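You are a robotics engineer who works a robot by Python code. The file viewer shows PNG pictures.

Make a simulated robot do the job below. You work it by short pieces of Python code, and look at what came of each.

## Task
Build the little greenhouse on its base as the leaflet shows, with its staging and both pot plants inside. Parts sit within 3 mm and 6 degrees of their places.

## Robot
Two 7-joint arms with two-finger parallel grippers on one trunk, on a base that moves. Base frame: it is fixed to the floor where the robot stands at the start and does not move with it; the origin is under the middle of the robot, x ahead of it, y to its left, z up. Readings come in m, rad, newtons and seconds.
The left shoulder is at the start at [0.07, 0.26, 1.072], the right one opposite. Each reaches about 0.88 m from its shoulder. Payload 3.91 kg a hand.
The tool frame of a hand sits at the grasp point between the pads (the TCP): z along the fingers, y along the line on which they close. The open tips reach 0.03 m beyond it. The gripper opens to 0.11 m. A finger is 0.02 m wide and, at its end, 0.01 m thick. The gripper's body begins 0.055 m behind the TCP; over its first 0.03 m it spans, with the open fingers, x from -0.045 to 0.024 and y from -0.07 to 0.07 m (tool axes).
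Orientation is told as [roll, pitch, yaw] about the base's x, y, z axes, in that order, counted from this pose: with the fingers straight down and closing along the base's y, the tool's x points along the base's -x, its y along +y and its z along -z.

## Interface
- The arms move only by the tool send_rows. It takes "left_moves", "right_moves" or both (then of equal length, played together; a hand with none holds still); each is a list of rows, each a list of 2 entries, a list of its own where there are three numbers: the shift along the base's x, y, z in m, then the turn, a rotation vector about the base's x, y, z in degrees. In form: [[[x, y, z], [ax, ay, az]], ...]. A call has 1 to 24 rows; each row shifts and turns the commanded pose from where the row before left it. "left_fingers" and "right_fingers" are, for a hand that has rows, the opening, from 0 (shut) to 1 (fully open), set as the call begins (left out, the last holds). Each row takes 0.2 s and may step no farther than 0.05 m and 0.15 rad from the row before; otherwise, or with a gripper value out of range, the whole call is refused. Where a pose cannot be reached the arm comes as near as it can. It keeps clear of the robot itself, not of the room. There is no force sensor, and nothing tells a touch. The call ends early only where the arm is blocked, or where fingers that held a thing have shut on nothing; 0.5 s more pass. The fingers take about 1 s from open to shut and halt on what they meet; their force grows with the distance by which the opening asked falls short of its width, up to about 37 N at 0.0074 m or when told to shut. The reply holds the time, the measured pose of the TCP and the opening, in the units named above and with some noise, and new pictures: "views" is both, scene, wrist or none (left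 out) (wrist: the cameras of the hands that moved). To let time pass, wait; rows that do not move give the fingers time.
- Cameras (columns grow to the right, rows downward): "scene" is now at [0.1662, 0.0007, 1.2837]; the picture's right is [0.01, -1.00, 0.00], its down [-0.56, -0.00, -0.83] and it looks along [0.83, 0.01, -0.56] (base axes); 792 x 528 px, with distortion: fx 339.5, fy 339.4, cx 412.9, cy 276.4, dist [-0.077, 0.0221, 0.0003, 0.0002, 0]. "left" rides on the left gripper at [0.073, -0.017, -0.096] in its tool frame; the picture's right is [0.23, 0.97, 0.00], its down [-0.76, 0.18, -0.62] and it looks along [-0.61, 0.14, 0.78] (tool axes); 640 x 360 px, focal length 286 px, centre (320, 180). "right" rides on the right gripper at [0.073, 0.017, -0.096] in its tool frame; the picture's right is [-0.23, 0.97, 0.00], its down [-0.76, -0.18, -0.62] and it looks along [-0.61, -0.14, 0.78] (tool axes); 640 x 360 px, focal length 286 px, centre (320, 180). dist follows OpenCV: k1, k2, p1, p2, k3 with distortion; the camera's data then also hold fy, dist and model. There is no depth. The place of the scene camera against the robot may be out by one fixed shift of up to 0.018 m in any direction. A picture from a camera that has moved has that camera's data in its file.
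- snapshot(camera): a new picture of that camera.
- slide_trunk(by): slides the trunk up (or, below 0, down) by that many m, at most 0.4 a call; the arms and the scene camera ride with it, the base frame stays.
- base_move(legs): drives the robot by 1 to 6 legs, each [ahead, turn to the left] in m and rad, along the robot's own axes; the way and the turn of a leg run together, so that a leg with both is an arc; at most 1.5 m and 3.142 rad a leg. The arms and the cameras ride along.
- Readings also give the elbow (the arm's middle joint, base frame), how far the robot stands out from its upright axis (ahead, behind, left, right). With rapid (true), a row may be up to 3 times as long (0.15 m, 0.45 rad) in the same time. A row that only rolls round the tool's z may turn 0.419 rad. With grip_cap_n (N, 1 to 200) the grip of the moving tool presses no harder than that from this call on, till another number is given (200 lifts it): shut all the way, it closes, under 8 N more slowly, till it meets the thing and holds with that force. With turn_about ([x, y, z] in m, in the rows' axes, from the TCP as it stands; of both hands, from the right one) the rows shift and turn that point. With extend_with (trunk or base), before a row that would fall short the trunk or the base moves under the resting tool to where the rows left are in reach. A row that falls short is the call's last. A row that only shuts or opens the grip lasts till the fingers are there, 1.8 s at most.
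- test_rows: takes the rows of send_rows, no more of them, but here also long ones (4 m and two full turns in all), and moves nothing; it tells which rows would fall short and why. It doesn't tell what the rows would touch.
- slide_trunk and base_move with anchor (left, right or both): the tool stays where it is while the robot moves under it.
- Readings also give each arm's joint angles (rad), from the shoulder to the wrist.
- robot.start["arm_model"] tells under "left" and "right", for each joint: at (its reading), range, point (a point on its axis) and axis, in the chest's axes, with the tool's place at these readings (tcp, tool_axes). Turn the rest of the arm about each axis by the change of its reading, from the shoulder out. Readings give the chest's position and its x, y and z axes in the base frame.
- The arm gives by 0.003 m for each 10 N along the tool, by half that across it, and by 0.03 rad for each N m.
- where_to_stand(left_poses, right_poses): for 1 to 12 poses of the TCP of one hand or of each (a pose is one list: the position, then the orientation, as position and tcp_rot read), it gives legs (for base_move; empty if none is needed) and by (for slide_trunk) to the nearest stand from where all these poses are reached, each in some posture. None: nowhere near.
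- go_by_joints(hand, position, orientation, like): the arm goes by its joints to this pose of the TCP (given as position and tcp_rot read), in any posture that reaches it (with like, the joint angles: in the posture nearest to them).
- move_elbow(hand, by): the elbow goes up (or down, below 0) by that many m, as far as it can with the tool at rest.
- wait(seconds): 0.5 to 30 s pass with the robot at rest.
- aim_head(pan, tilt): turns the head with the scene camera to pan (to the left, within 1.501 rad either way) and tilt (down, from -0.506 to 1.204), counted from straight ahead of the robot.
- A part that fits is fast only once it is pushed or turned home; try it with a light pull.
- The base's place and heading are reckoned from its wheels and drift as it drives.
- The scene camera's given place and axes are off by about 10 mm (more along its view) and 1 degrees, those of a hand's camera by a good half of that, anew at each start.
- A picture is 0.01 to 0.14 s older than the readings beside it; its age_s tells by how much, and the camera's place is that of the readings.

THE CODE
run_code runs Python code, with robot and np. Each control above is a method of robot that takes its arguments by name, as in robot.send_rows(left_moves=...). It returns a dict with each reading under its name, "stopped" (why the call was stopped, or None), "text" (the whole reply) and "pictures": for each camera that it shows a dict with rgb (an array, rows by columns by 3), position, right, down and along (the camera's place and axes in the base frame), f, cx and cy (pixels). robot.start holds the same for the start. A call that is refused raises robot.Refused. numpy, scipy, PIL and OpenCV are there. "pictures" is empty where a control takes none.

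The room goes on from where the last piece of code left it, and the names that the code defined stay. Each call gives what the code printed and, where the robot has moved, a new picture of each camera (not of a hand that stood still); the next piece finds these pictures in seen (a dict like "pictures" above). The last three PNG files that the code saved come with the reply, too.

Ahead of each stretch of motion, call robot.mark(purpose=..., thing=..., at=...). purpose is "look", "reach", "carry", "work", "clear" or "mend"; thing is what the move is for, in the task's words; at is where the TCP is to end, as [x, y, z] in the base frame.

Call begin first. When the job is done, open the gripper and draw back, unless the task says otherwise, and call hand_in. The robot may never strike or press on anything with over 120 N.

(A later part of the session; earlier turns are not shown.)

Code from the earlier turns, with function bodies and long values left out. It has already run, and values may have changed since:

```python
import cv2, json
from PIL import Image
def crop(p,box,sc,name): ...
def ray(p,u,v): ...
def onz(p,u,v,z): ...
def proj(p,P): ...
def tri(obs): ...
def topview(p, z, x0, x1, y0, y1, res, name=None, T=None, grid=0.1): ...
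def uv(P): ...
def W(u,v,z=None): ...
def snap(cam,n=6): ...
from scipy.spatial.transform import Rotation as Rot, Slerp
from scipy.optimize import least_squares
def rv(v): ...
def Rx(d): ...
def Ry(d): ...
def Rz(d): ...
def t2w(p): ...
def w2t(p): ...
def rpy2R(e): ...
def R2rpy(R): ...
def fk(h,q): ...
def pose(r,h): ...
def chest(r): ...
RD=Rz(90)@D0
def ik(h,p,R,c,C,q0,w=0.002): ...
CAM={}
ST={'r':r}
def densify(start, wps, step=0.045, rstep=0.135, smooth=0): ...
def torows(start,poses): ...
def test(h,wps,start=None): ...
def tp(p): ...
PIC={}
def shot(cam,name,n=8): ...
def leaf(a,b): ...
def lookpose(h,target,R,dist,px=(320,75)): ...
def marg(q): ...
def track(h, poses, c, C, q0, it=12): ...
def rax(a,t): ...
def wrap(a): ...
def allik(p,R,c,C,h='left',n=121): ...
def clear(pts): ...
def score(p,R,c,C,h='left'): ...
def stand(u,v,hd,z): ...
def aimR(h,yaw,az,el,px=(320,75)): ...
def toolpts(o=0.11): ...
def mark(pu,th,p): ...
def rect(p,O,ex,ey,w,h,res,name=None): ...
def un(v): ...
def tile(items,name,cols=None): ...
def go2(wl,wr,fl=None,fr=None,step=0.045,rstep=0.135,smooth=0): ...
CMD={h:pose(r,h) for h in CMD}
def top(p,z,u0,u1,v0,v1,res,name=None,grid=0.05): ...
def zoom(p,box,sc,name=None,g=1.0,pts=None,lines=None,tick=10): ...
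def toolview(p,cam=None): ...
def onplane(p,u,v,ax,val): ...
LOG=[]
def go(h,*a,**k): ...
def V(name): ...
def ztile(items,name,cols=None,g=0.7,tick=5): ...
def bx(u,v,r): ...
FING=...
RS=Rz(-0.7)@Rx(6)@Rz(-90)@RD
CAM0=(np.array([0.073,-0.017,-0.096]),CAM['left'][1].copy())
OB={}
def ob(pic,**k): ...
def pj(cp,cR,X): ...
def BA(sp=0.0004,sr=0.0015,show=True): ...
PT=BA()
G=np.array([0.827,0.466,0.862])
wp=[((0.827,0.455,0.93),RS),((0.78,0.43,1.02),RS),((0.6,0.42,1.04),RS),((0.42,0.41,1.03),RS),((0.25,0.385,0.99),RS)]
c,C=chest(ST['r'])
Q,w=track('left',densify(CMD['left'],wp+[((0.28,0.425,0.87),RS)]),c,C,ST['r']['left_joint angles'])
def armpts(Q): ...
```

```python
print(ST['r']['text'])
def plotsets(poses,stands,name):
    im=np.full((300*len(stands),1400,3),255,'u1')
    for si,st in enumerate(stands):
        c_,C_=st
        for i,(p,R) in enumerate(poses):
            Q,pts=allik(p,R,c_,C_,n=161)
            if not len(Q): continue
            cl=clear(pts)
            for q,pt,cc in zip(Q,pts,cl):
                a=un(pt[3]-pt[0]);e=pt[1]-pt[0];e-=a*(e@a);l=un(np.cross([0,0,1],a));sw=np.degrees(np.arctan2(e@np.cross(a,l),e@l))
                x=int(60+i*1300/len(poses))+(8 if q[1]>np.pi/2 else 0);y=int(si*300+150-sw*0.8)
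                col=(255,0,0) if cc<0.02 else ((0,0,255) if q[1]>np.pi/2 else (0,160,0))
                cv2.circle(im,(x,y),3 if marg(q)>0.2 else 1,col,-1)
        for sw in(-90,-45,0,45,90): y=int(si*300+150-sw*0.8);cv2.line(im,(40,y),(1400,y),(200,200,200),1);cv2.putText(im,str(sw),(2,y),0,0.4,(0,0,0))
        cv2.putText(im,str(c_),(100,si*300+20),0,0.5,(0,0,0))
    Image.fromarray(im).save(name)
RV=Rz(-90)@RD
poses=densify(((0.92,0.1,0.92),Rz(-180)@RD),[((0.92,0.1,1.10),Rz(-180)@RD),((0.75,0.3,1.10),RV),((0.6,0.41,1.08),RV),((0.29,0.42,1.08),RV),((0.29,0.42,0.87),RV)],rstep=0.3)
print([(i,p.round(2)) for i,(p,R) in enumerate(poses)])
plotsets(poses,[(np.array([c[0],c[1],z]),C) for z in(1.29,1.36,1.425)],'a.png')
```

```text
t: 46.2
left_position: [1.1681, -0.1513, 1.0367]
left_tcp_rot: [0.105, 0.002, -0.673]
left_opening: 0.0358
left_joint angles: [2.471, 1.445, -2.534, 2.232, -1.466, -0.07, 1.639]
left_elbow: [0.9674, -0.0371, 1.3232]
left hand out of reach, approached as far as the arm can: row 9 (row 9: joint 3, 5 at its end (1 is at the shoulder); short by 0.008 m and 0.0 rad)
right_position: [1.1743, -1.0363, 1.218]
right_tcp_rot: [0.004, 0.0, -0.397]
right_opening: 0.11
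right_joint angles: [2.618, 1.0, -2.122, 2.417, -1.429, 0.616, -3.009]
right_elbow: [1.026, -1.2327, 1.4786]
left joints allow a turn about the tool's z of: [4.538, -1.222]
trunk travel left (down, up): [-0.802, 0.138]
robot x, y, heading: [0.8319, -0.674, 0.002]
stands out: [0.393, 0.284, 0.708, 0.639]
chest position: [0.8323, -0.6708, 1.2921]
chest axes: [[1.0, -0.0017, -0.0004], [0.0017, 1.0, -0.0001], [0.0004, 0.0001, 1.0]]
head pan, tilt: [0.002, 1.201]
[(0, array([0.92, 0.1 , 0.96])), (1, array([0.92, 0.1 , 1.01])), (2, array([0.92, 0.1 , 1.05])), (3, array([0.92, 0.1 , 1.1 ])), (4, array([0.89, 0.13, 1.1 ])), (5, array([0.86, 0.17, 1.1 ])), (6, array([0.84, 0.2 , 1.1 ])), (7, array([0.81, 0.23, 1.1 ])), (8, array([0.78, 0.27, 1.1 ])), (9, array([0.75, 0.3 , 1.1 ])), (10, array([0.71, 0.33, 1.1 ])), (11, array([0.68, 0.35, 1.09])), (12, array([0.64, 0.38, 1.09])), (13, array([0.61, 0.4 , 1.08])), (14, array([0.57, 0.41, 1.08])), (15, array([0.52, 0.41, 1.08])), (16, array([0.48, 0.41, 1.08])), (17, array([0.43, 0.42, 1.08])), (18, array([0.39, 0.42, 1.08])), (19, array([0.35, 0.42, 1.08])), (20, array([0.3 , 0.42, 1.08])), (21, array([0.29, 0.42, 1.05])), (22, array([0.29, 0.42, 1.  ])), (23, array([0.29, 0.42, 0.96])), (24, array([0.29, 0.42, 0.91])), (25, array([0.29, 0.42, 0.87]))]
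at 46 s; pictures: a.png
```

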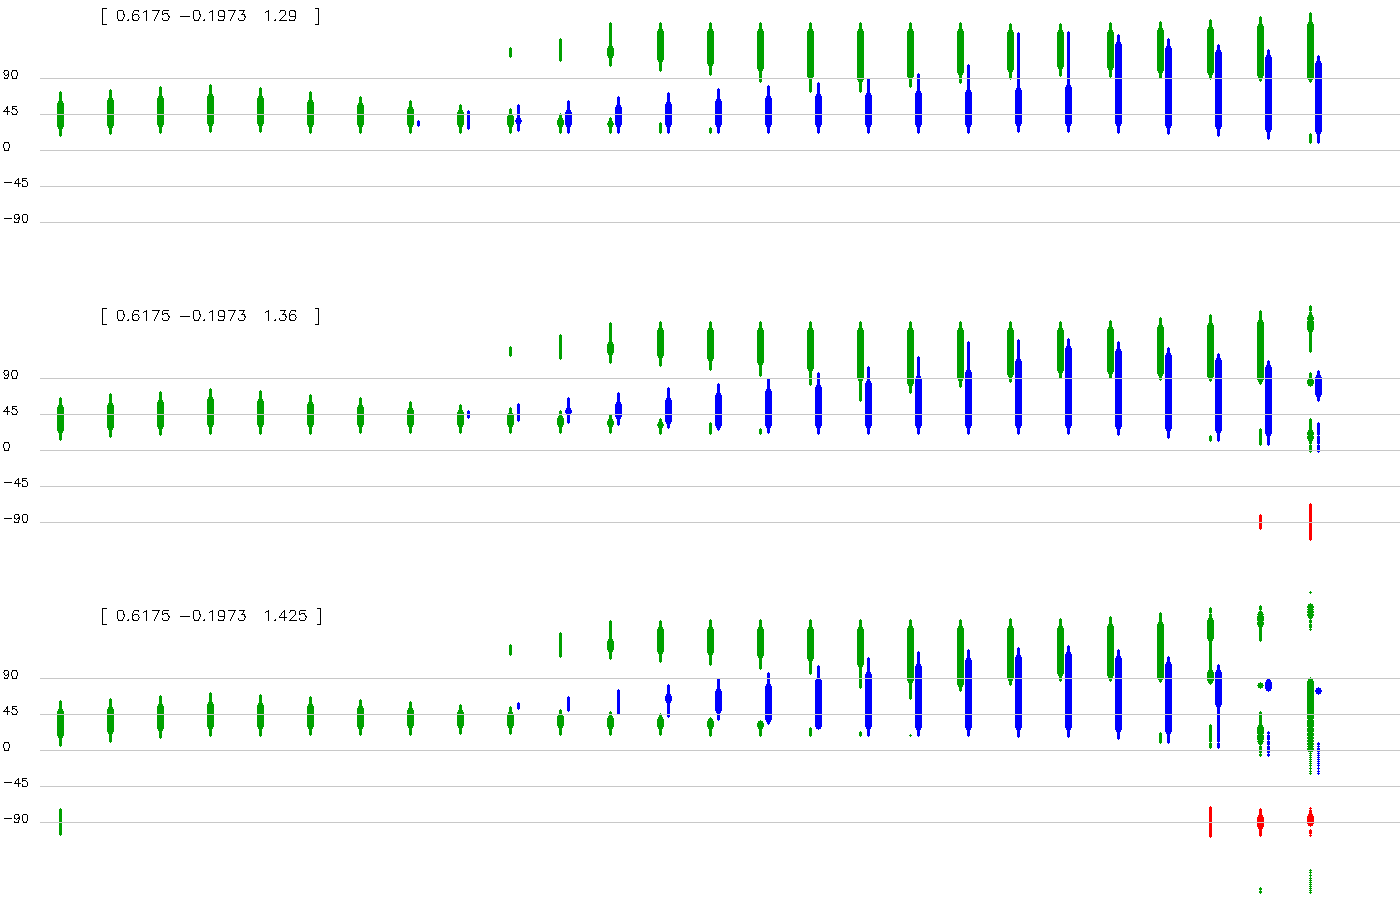

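```python
def test(h,wps,show=True):
    q=robot.test_rows(**{h+'_moves':torows(CMD[h],[(np.array(p,float),R) for p,R in wps])})
    ok=q['text'].startswith('every row is in reach')
    if show or not ok: print(q['text'])
    return ok
EP=[0]
def go(h,wps,fing=None,step=0.045,rstep=0.135,smooth=0,cap=None,quiet=False,check=True):
    poses=densify(CMD[h],wps,step,rstep,smooth)
    if check and len(poses)>2:
        assert test(h,poses if len(poses)<=24 else wps,False),'not in reach'
    nb=int(np.ceil(len(poses)/24));per=int(np.ceil(len(poses)/nb))
    for i in range(0,len(poses),per):
        ch=poses[i:i+per];kw={h+'_moves':torows(CMD[h],ch)}
        if fing is not None: kw[h+'_fingers']=float(fing/0.11)
        if cap is not None: kw['grip_cap_n']=cap
        q=robot.send_rows(**kw);ST['r']=q;CMD[h]=ch[-1]
        m=pose(q,h);e=m[0]-CMD[h][0];er=np.degrees(Rot.from_matrix(m[1]@CMD[h][1].T).as_rotvec())
        odd=[l for l in q['text'].split('\n') if not l.startswith(('t:','left_','right_','trunk travel','robot x','stands out','chest ','head pan','left joints allow','right joints allow'))]
        if q['stopped'] or odd:
            print('!!',q['stopped'],odd)
            if q['stopped'] or 'out of reach' in q['text']:
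                print('at',m[0],'err',e*1000,er);CMD[h]=m;EP[0]+=1;raise RuntimeError('stopped')
    LOG.append((h,CMD[h],m,{k:v for k,v in q.items() if k!='pictures'}))
    if not quiet: print(h,'cmd',CMD[h][0],'err mm',np.round(e*1000,1),'deg',np.round(er,2),'open',q[h+'_opening'],'q',q[h+'_joint angles'],'elb',w2t(q[h+'_elbow']).round(2),'chest z',q['chest position'][2])
    return q
PIC['b1']['cmd']=pose(ST['r'],'left')
r=robot.slide_trunk(by=0.075,anchor='left');ST['r']=r;print(r['text']);CMD={h:pose(r,h) for h in CMD};EP[0]+=1
wp=[((0.42,0.41,1.02),RS),((0.25,0.385,0.99),RS)]
test('left',wp+[((0.28,0.425,0.87),RS)])
```

```text
t: 48.0
left_position: [1.1688, -0.1516, 1.035]
left_tcp_rot: [0.107, 0.002, -0.673]
left_opening: 0.0358
left_joint angles: [2.187, 1.407, -2.567, 2.154, -1.196, -0.234, 1.576]
left_elbow: [0.9834, -0.0416, 1.3892]
right_position: [1.1743, -1.0358, 1.2932]
right_tcp_rot: [0.004, -0.002, -0.397]
right_opening: 0.11
right_joint angles: [2.62, 0.998, -2.124, 2.416, -1.429, 0.618, -3.011]
right_elbow: [1.027, -1.2342, 1.554]
trunk travel left (down, up): [-0.877, 0.063]
robot x, y, heading: [0.8319, -0.674, 0.002]
stands out: [0.393, 0.284, 0.706, 0.639]
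chest position: [0.8315, -0.6693, 1.365]
chest axes: [[1.0, -0.0017, -0.0001], [0.0017, 1.0, 0.0], [0.0001, 0.0, 1.0]]
head pan, tilt: [0.002, 1.201]
every row is in reach
at 48 s; pictures: scene, right
```

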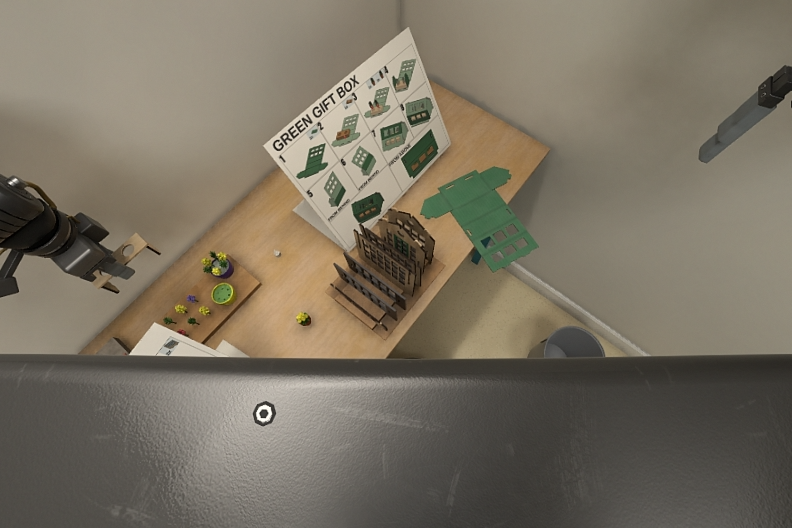

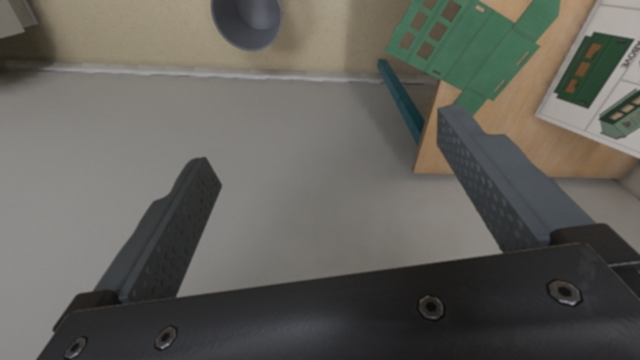

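```python
mark('carry','staging',(0.28,0.425,0.875))
go('left',wp,smooth=1);shot('left','b2',12)
zoom(V('b2'),(180,0,500,230),5,'a.png',g=0.7);
```

```text
!! stopped in row 8 (left hand): the held thing left the tool; the commanded pose is now the measured one ['stopped in row 8 (left hand): the held thing left the tool; the commanded pose is now the measured one']
at [0.2524 0.3856 0.9897] err [ 2.4449  0.5539 -0.3   ] [-0.216  -0.2265 -0.0324]
Traceback (most recent call last):
  File "code37", line 3, in <module>
    go('left',wp,smooth=1);shot('left','b2',12)
    ~~^^^^^^^^^^^^^^^^^^^^
  File "code36", line 23, in go
    print('at',m[0],'err',e*1000,er);CMD[h]=m;EP[0]+=1;raise RuntimeError('stopped')
                                                       ^^^^^^^^^^^^^^^^^^^^^^^^^^^^^
RuntimeError: stopped
at 50 s; pictures: scene, left
```

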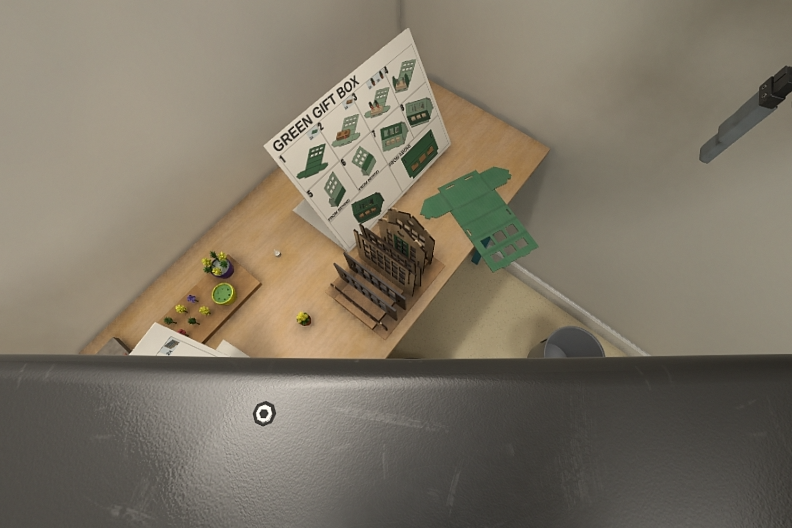

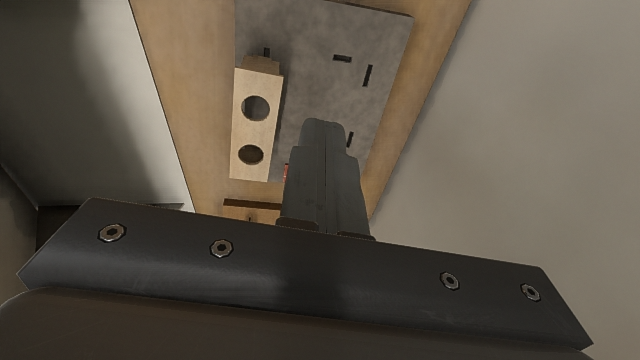

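```python
print(ST['r']['text']);shot('left','b2',12)
zoom(V('b2'),(180,0,500,230),5,'a.png',g=0.7);
top(V('b2'),0.815,0.17,0.45,0.3,0.53,0.0002,'b.png',0.02);
```

```text
t: 50.2
left_position: [0.9033, 0.0129, 0.9897]
left_tcp_rot: [0.101, -0.004, -0.676]
left_opening: 0.0074
left_joint angles: [1.555, 2.229, -2.009, 1.862, -1.042, -0.161, 0.487]
left_elbow: [0.6931, -0.0964, 1.356]
right_position: [1.1756, -1.0376, 1.2936]
right_tcp_rot: [0.004, 0.0, -0.397]
right_opening: 0.11
right_joint angles: [2.621, 1.0, -2.124, 2.417, -1.431, 0.618, -3.011]
right_elbow: [1.027, -1.2342, 1.554]
left joints allow a turn about the tool's z of: [3.665, -2.618]
trunk travel left (down, up): [-0.877, 0.063]
robot x, y, heading: [0.8319, -0.674, 0.002]
stands out: [0.394, 0.284, 0.739, 0.64]
chest position: [0.8329, -0.6704, 1.3668]
chest axes: [[1.0, -0.0017, -0.0007], [0.0017, 1.0, 0.0001], [0.0007, -0.0001, 1.0]]
head pan, tilt: [0.002, 1.201]
stopped in row 8 (left hand): the held thing left the tool; the commanded pose is now the measured one
at 52 s; pictures: a.png, b.png
```

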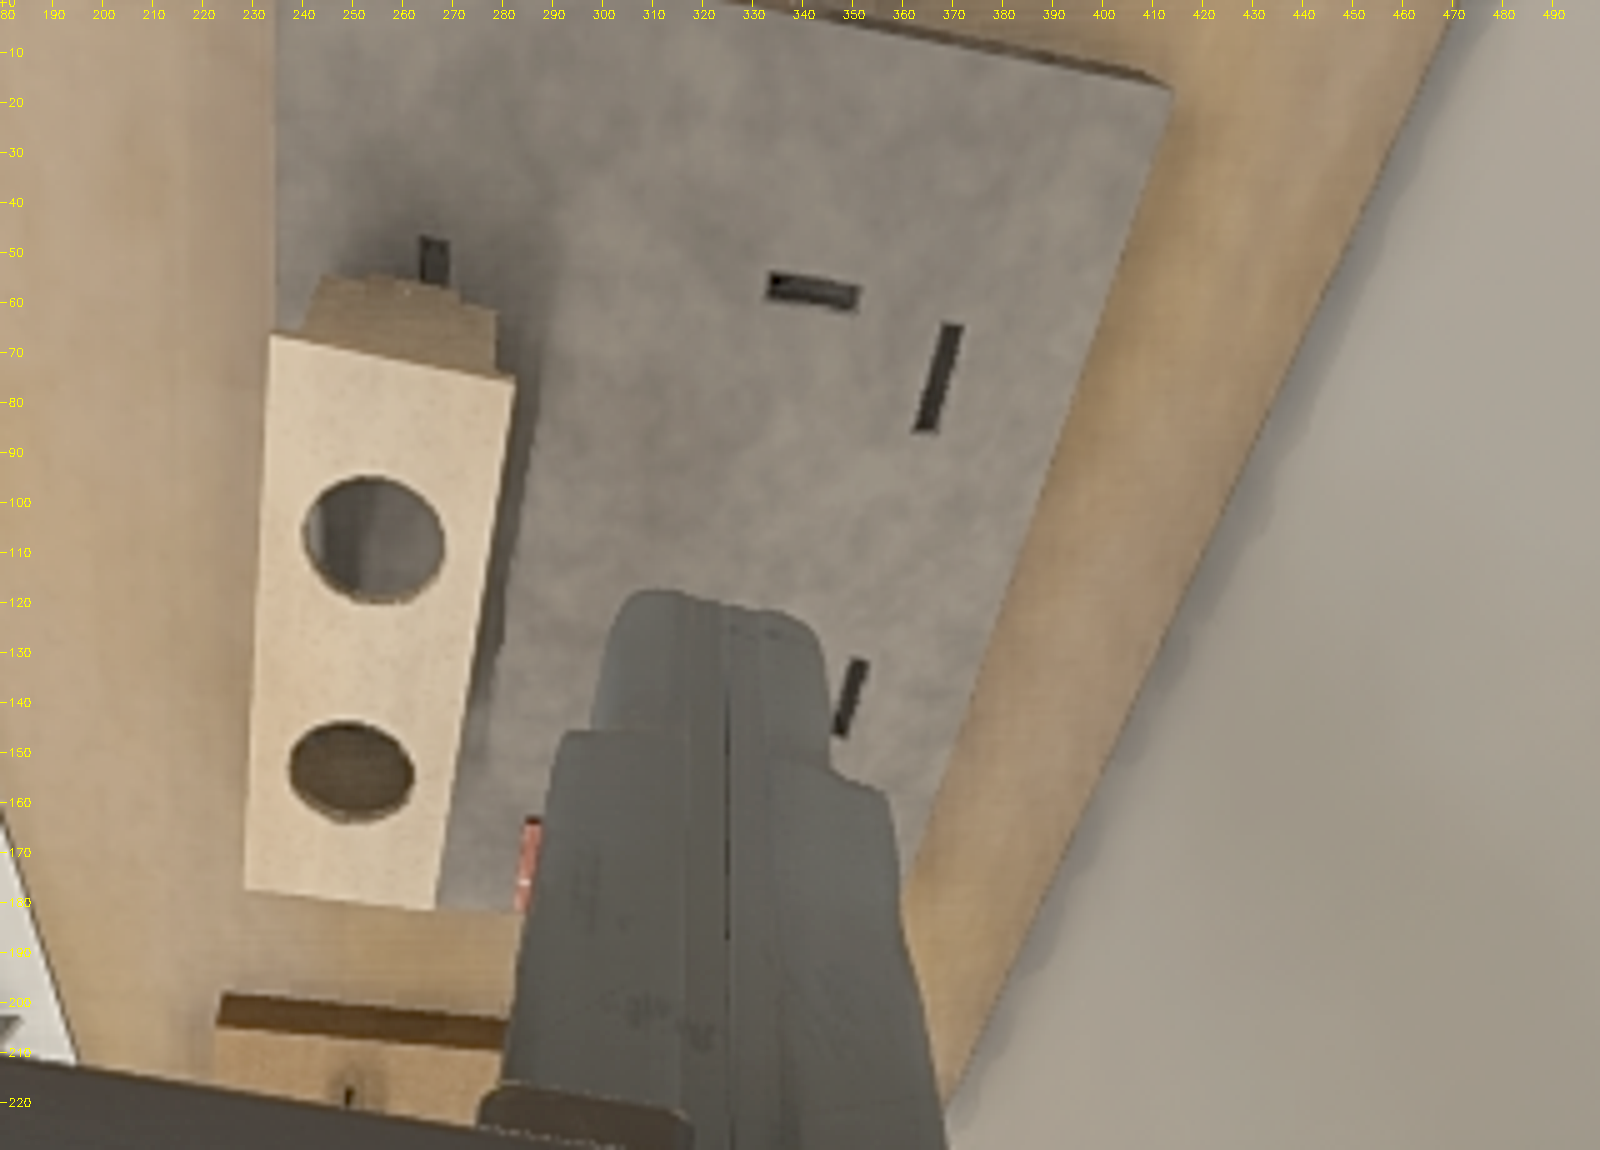

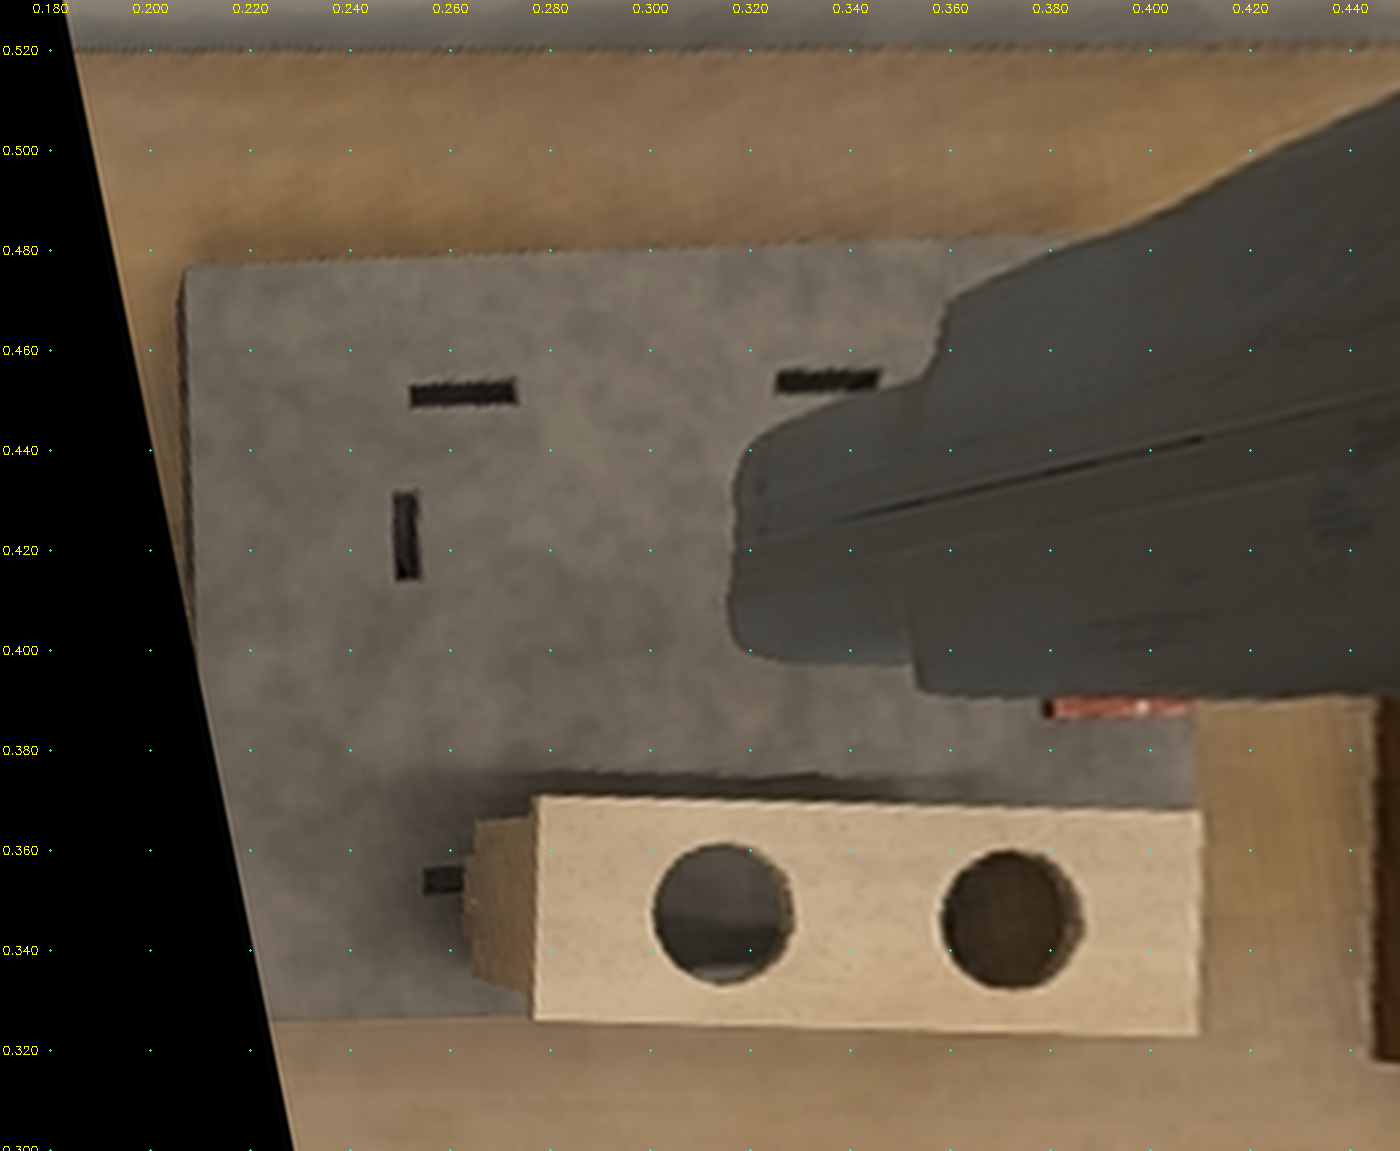

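```python
RS2=Rz(-91.3)@RD
mark('mend','staging',(0.302,0.3495,0.872))
go('left',[((0.29,0.356,0.945),RS2),((0.30,0.35,0.92),RS2)],fing=0.058,step=0.022,smooth=1);shot('left','b3',12)
zoom(V('b3'),(230,0,560,260),4.8,'a.png',g=0.7);
```

```text
left cmd [0.3  0.35 0.92] err mm [-0.  -0.1  2.4] deg [0.06 0.06 0.05] open 0.0574 q [1.698, 2.115, -2.334, 1.89, -0.96, -0.257, 0.607] elb [0.17 0.21 1.33] chest z 1.3672
at 54 s; pictures: scene, left, a.png
```

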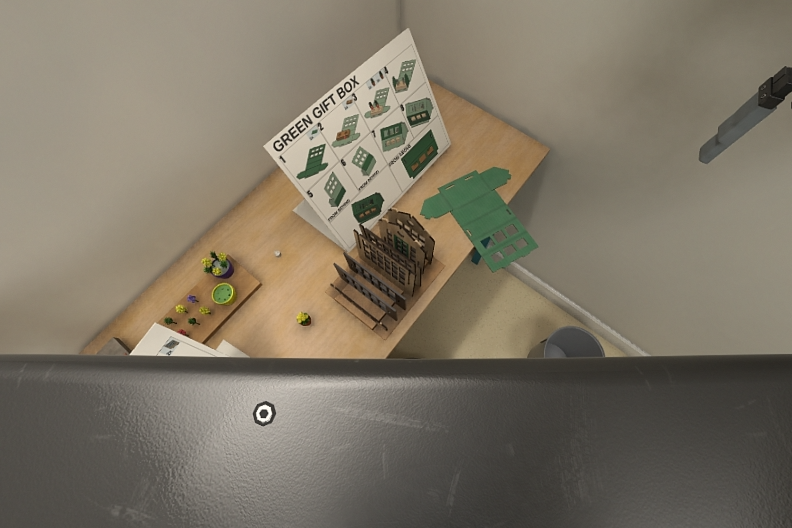

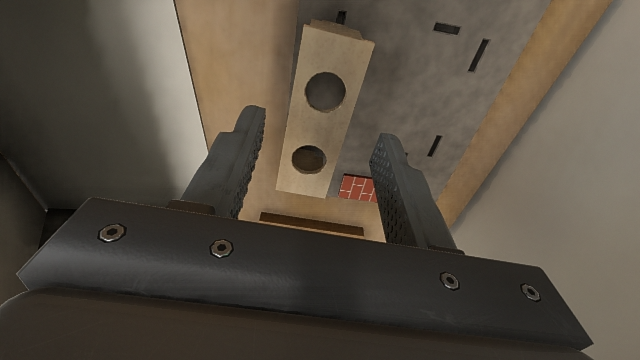

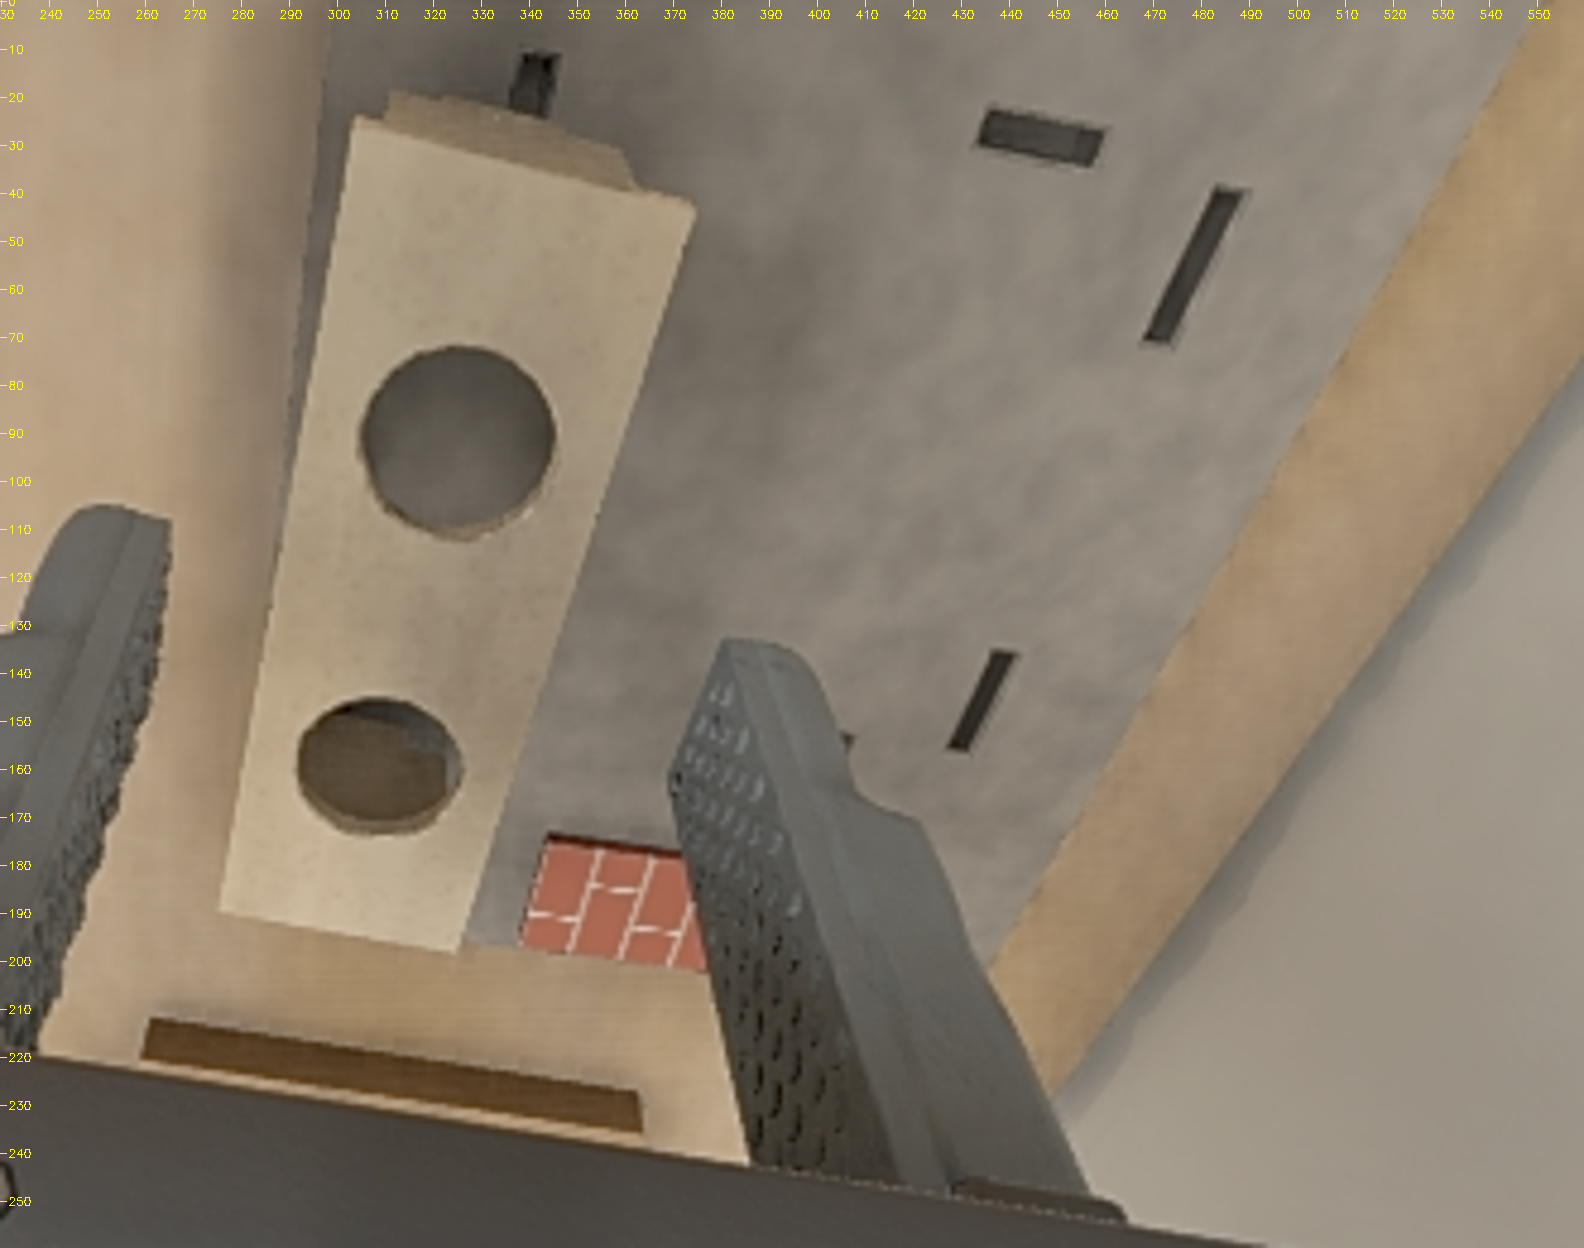

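```python
def blob(name,P,hw,hh,ang=0,res=0.0001,dark=True):
    # centre of a dark patch on a level plane near P
    p=V(name);e1=Rz(ang)@[1,0,0];e2=Rz(ang)@[0,1,0];P=np.array(P,float)
    for it in range(2):
        O=P-hw*e1-hh*e2;g=rect(p,O,e1,e2,2*hw,2*hh,res).astype(float).mean(2)
        bg=np.median(np.r_[g[0],g[-1],g[:,0],g[:,-1]]);lo=np.percentile(g,8)
        m=(g<bg-0.42*(bg-lo)).astype('u1');n,lab,st,cen=cv2.connectedComponentsWithStats(m);k=1+np.argmax(st[1:,4])
        hull=np.zeros_like(m);cv2.fillConvexPoly(hull,cv2.convexHull(np.argwhere(lab==k)[:,::-1].astype('i4')),1);yy,xx=np.nonzero(hull)
        P=O+xx.mean()*res*e1+(2*hh-yy.mean()*res)*e2
    return tuple(proj(p,P)[0]),P,(np.sqrt(12)*xx.std()*res*1000).round(1),(np.sqrt(12)*yy.std()*res*1000).round(1)
for nm,d in(('b2',dict(SL=(342.3,57.7),FL=(367.4,75),FR=(349.5,139))),('b3',dict(SL=(446.5,28.2),FL=(478.3,55),FR=(433.8,145.4)))):
    for k,u_ in d.items():
        if (nm,k)==('b2','FR'): ob(nm,FR=(349.5,139.1));continue
        o=blob(nm,onz(V(nm),*u_,0.815),*((0.006,0.013) if k[0]=='S' else (0.015,0.006)));print(nm,k,o);ob(nm,**{k:o[0]})
ob('b2',NLe=(266.3,47),tmm=(233.5,66.8),tmp=(282.3,75.8),tpm=(228.3,177),tpp=(266,181.3),th1=(254.3,108),th2=(249.7,154.3))
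ob('b3',NLe=(342.3,10.5),tmm=(303.5,24.8),tmp=(374.8,42.5),tpm=(275.2,189),tpp=(324.8,198.2),th1=(324.8,92.5),th2=(308.6,159.8))
PT=BA()
for n in PT: print(n,PT[n])
```

```text
b2 SL ((np.float64(341.9746211270401), np.float64(58.076780966709435)), array([0.2513, 0.4226, 0.815 ]), np.float64(5.5), np.float64(17.6))
b2 FL ((np.float64(367.17382008665714), np.float64(75.77302104352445)), array([0.2628, 0.4513, 0.815 ]), np.float64(21.3), np.float64(5.2))
b3 SL ((np.float64(446.2842483617957), np.float64(28.286785422426902)), array([0.248 , 0.4217, 0.815 ]), np.float64(5.3), np.float64(16.8))
b3 FL ((np.float64(477.7825145283644), np.float64(55.42312389214959)), array([0.259 , 0.4504, 0.815 ]), np.float64(21.3), np.float64(4.8))
b3 FR ((np.float64(433.8684990459867), np.float64(145.7840854378665)), array([0.3318, 0.453 , 0.815 ]), np.float64(20.8), np.float64(4.9))
b2 [-0.89 -0.13 -0.46] [-0.    0.09  0.  ] maxres 0.36
b3 [0.89 0.13 0.46] [ 0.01 -0.03 -0.03] maxres 0.24
s1 [ 0.01 -0.27 -0.13] [-0.1  -0.01  0.  ] maxres 0.32
s2 [0.31 0.72 0.05] [ 0.1  -0.05  0.  ] maxres 0.35
s3 [-0.33 -0.3   0.08] [-0.01  0.01  0.  ] maxres 0.17
cam [ 0.42  1.26 -4.83] +- [0.65 0.51 1.1 ] [ 0.33 -0.03  0.55] +- [0.15 0.2  0.16] fing [0.5773 0.9612 0.164 ]
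sh2 [0.8564 0.4665 0.8525]
spp [0.8863 0.4837 0.8524]
spm [0.8858 0.4483 0.8519]
foot [0.8807 0.3958 0.8018]
sh1 [0.8104 0.467  0.8541]
smm [0.7791 0.4492 0.8633]
smp [0.7815 0.4854 0.8546]
SL [0.2487 0.4218 0.8165]
FL [0.2597 0.4498 0.8176]
FR [0.3328 0.4532 0.815 ]
NLe [0.2519 0.3537 0.8171]
tmm [0.2547 0.3328 0.8709]
tmp [0.2558 0.3684 0.8688]
tpm [0.3632 0.3295 0.8653]
tpp [0.3621 0.3656 0.868 ]
th1 [0.2853 0.3495 0.8691]
th2 [0.3308 0.3483 0.8693]
at 54 s; pictures: none, as the robot has not moved
```

```python
RS2=Rz(-91.5)@RD;G=np.array([0.301,0.3491,0.869])
mark('mend','staging',G)
go('left',[(G,RS2)],step=0.02);shot('left','b4',12)
go('left',[(G,RS2)],fing=0.0,cap=20);shot('left','b5',12)
ztile([(V('b4'),(230,0,450,240),3.5),(V('b5'),(230,0,450,240),3.5)],'a.png',tick=20)
```

```text
left cmd [0.301  0.3491 0.869 ] err mm [-0.9  0.  -0.4] deg [ 0.    0.06 -0.03] open 0.0574 q [1.937, 2.15, -2.55, 1.751, -0.939, -0.307, 0.483] elb [0.18 0.2  1.27] chest z 1.3666
left cmd [0.301  0.3491 0.869 ] err mm [-1.9  0.7  2.3] deg [-0.   -0.06 -0.26] open 0.0357 q [1.936, 2.149, -2.55, 1.752, -0.939, -0.305, 0.482] elb [0.17 0.2  1.27] chest z 1.3667
at 56 s; pictures: scene, left, a.png
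```

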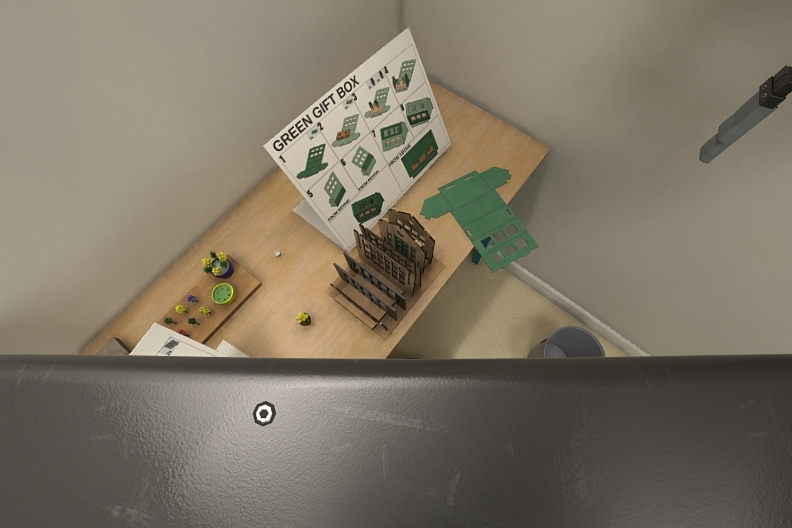

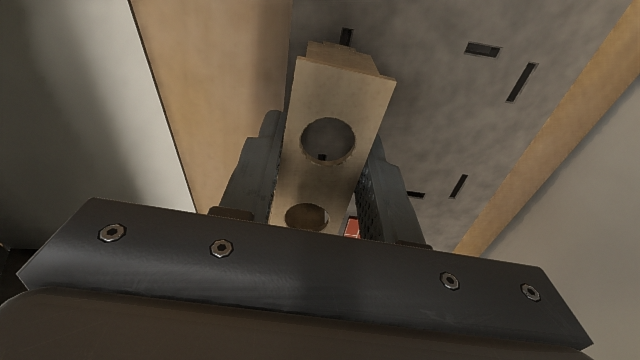

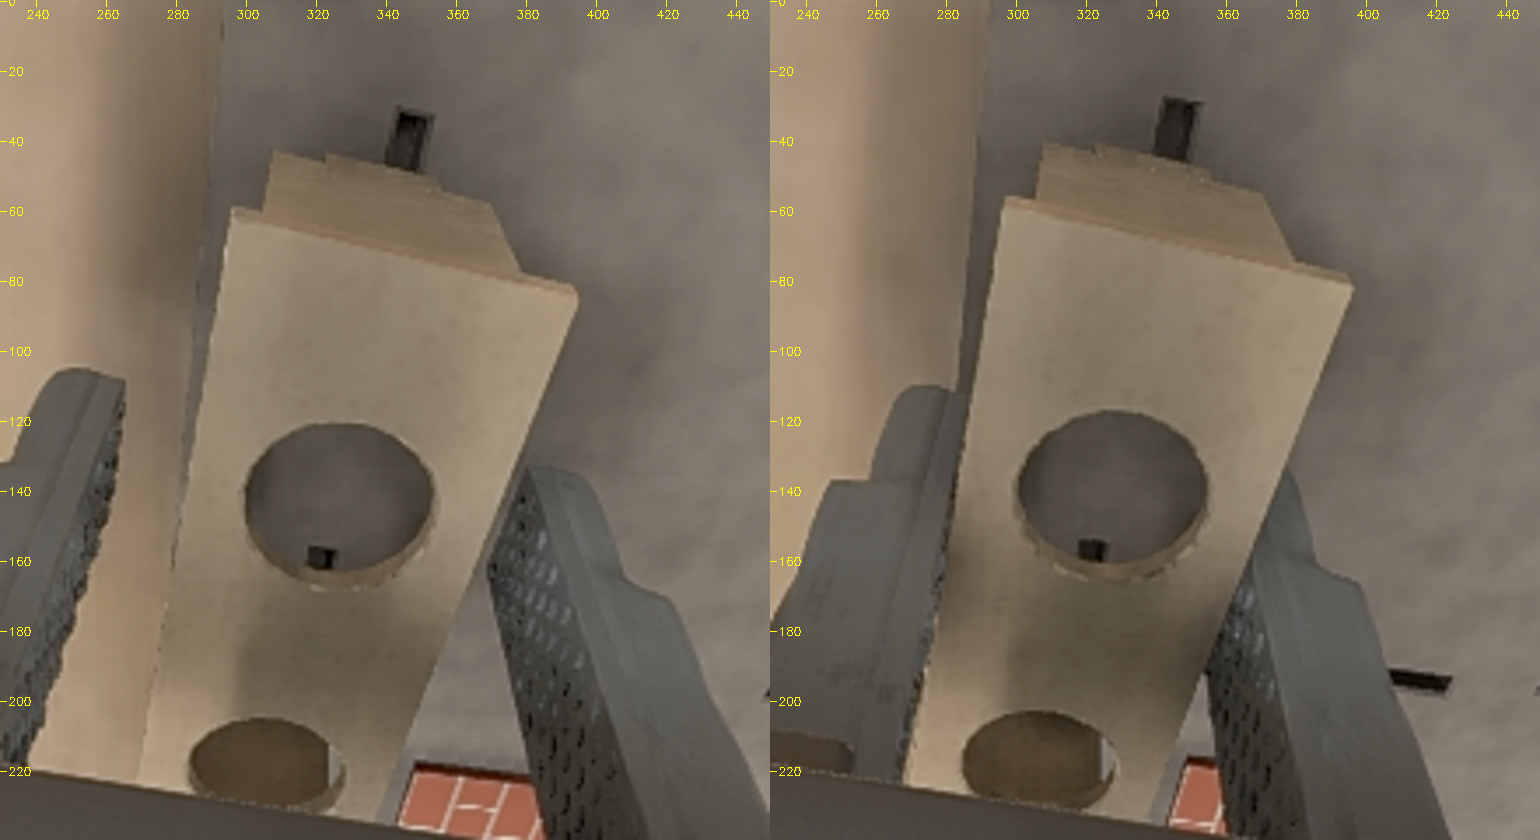

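```python
RB=Rz(-88)@RD
mark('carry','staging',(0.290,0.4233,0.861))
go('left',[((0.301,0.352,0.887),RS2),((0.292,0.415,0.889),RB),((0.290,0.4233,0.882),RB)],step=0.02,smooth=1);shot('left','b6',8)
def settle(t=0.5):
    q=robot.wait(seconds=t);ST['r']=q;m=pose(q,'left');print('wait err',((m[0]-CMD['left'][0])*1000).round(1),np.degrees(Rot.from_matrix(m[1]@CMD['left'][1].T).as_rotvec()).round(2),q['left_joint angles'],q['left_opening']);return q
settle();shot('left','b7',8);settle();shot('left','b8',8)
for nm in('b4','b5','b6','b7','b8'):
    print(nm,blob(nm,(0.2597,0.45,0.816),0.015,0.007)[:2],PIC[nm]['age_s'])
zoom(V('b8'),(200,0,480,150),5.6,'a.png',g=0.7);
```

```text
left cmd [0.29   0.4233 0.882 ] err mm [-1.7  0.2 -1.5] deg [ 0.34  0.18 -0.15] open 0.0357 q [2.009, 2.016, -2.557, 1.522, -0.974, -0.161, 0.492] elb [0.2  0.25 1.28] chest z 1.3669
wait err [-1.5  0.3 -1.5] [ 0.34  0.18 -0.15] [2.007, 2.016, -2.557, 1.522, -0.974, -0.161, 0.492] 0.0357
wait err [-1.5  0.2 -1.4] [ 0.34  0.18 -0.15] [2.007, 2.016, -2.557, 1.522, -0.974, -0.161, 0.492] 0.0357
b4 ((np.float64(518.7878267644351), np.float64(87.3598863645958)), array([0.2627, 0.4515, 0.816 ])) 0.026
b5 ((np.float64(520.0726209628165), np.float64(82.58035136984377)), array([0.2602, 0.4505, 0.816 ])) 0.052
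b6 ((np.float64(382.9305377079), np.float64(65.19817051737718)), array([0.2564, 0.4509, 0.816 ])) 0.044
b7 ((np.float64(381.65837573617705), np.float64(63.686840508421724)), array([0.2558, 0.4498, 0.816 ])) 0.052
b8 ((np.float64(381.7018151077796), np.float64(63.93011186870619)), array([0.2559, 0.4499, 0.816 ])) 0.026
at 59 s; pictures: scene, left, a.png
```

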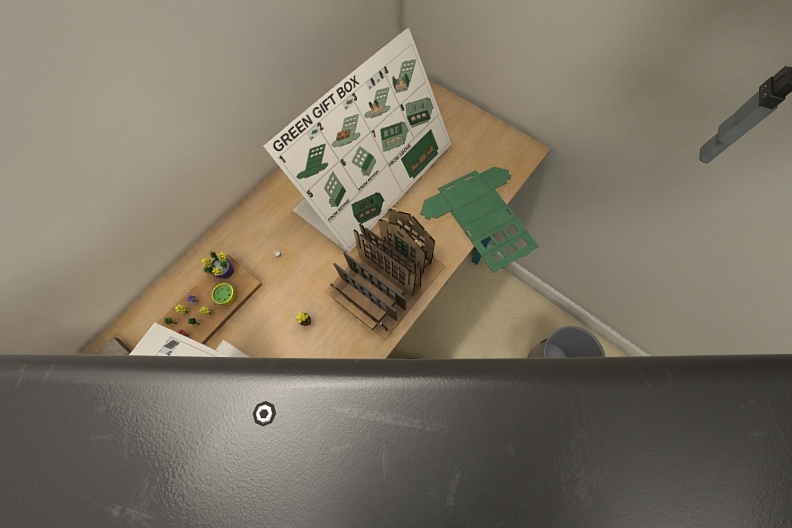

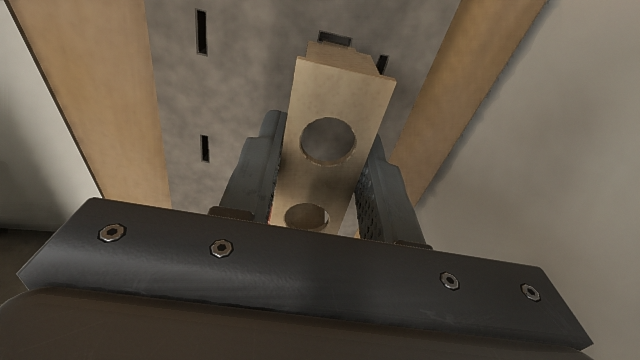

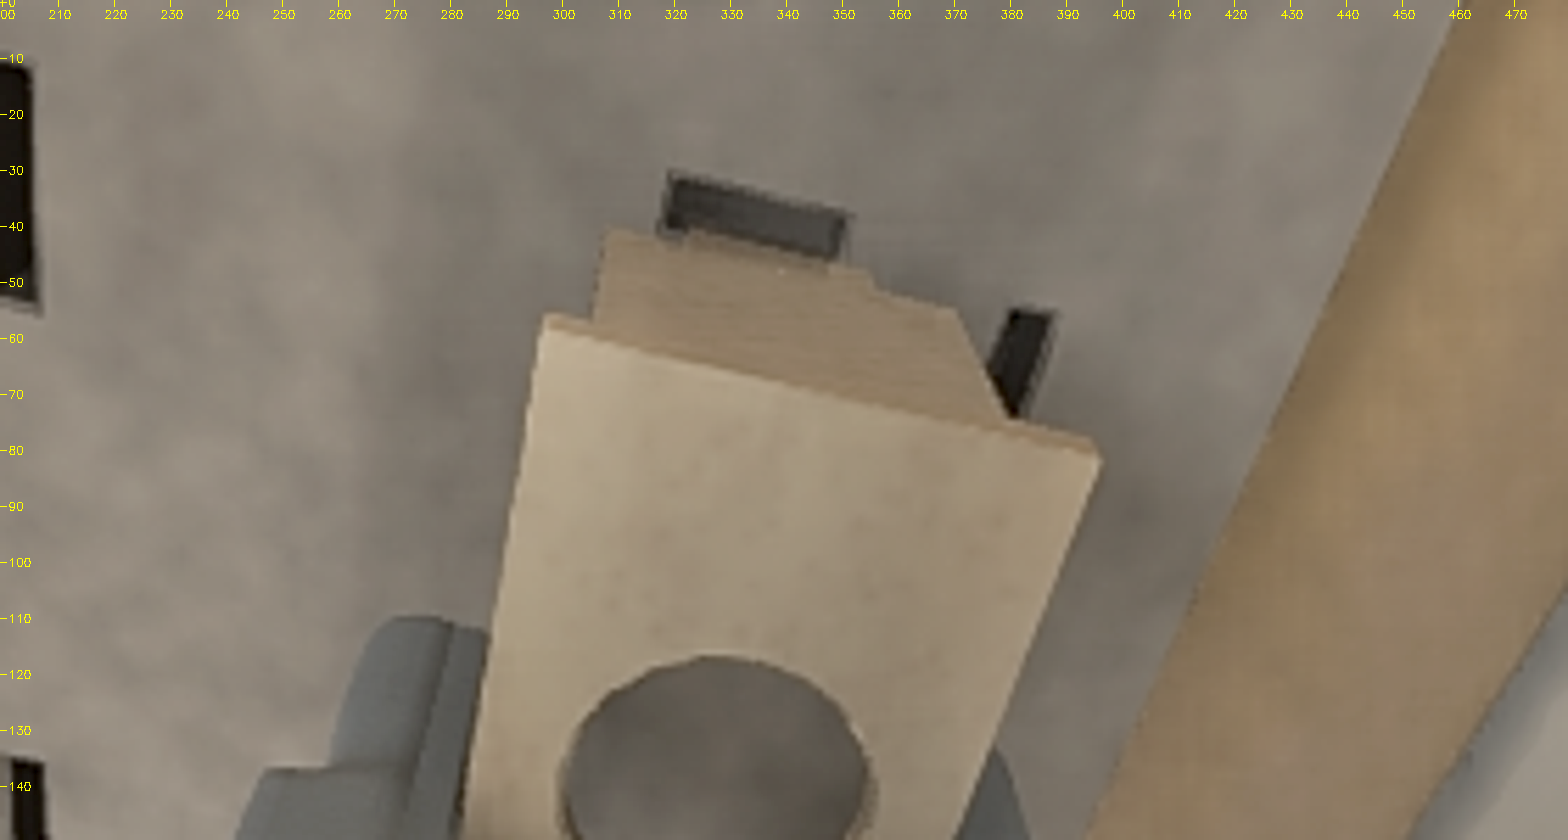

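```python
zb=0.816
a_=top(V('b5'),zb,0.235,0.365,0.325,0.47,0.00017,grid=0.01);b_=top(V('b8'),zb,0.235,0.365,0.325,0.47,0.00017,grid=0.01)
Image.fromarray((255*(np.hstack([a_,b_])/255.)**0.7).astype('u1')).save('a.png')
for nm,d in(('b5',dict(SL=(0.249,0.422),FL=(0.26,0.4505),FR=(0.333,0.453))),('b8',dict(NL=(0.262,0.353),NR=(0.335,0.356)))):
    for k,u_ in d.items():
        o=blob(nm,(*u_,zb),*((0.006,0.013) if k[0]=='S' else (0.015,0.006)));print(nm,k,o[1:]);ob(nm,**{k:o[0]})
ob('b8',SL=(334.2,38.6))
print('SL b8',onz(V('b8'),334.2,38.6,zb))
for nm,z in(('b5',zb),('b8',zb+0.013)):
    print(nm,onz(V(nm),322.5,40.5,z),onz(V(nm),355,48,z))
    print('  top',[onz(V(nm),*u_,z+0.052) for u_ in((295.6,58.3),(396,81.6),(269,222),(343.5,234))])
zoom(V('b8'),(295,20,385,70),16,'b.png',g=0.7,tick=5);
```

```text
b5 SL (array([0.2491, 0.4215, 0.816 ]), np.float64(5.9), np.float64(17.2))
b5 FL (array([0.2602, 0.4505, 0.816 ]), np.float64(21.2), np.float64(4.7))
b5 FR (array([0.3339, 0.453 , 0.816 ]), np.float64(21.4), np.float64(4.8))
b8 NL (array([0.2655, 0.3514, 0.816 ]), np.float64(21.3), np.float64(5.3))
b8 NR (array([0.339 , 0.3538, 0.816 ]), np.float64(21.5), np.float64(5.3))
SL b8 [0.2501 0.4204 0.816 ]
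b5 [0.2603 0.3421 0.816 ] [0.2606 0.3588 0.816 ]
  top [array([0.2564, 0.3319, 0.868 ]), array([0.2573, 0.3682, 0.868 ]), array([0.3388, 0.3298, 0.868 ]), array([0.3401, 0.3696, 0.868 ])]
b8 [0.2498 0.4139 0.829 ] [0.2491 0.4305 0.829 ]
  top [array([0.2465, 0.4034, 0.881 ]), array([0.2452, 0.4397, 0.881 ]), array([0.3289, 0.4063, 0.881 ]), array([0.3278, 0.4461, 0.881 ])]
at 59 s; pictures: a.png, b.png
```

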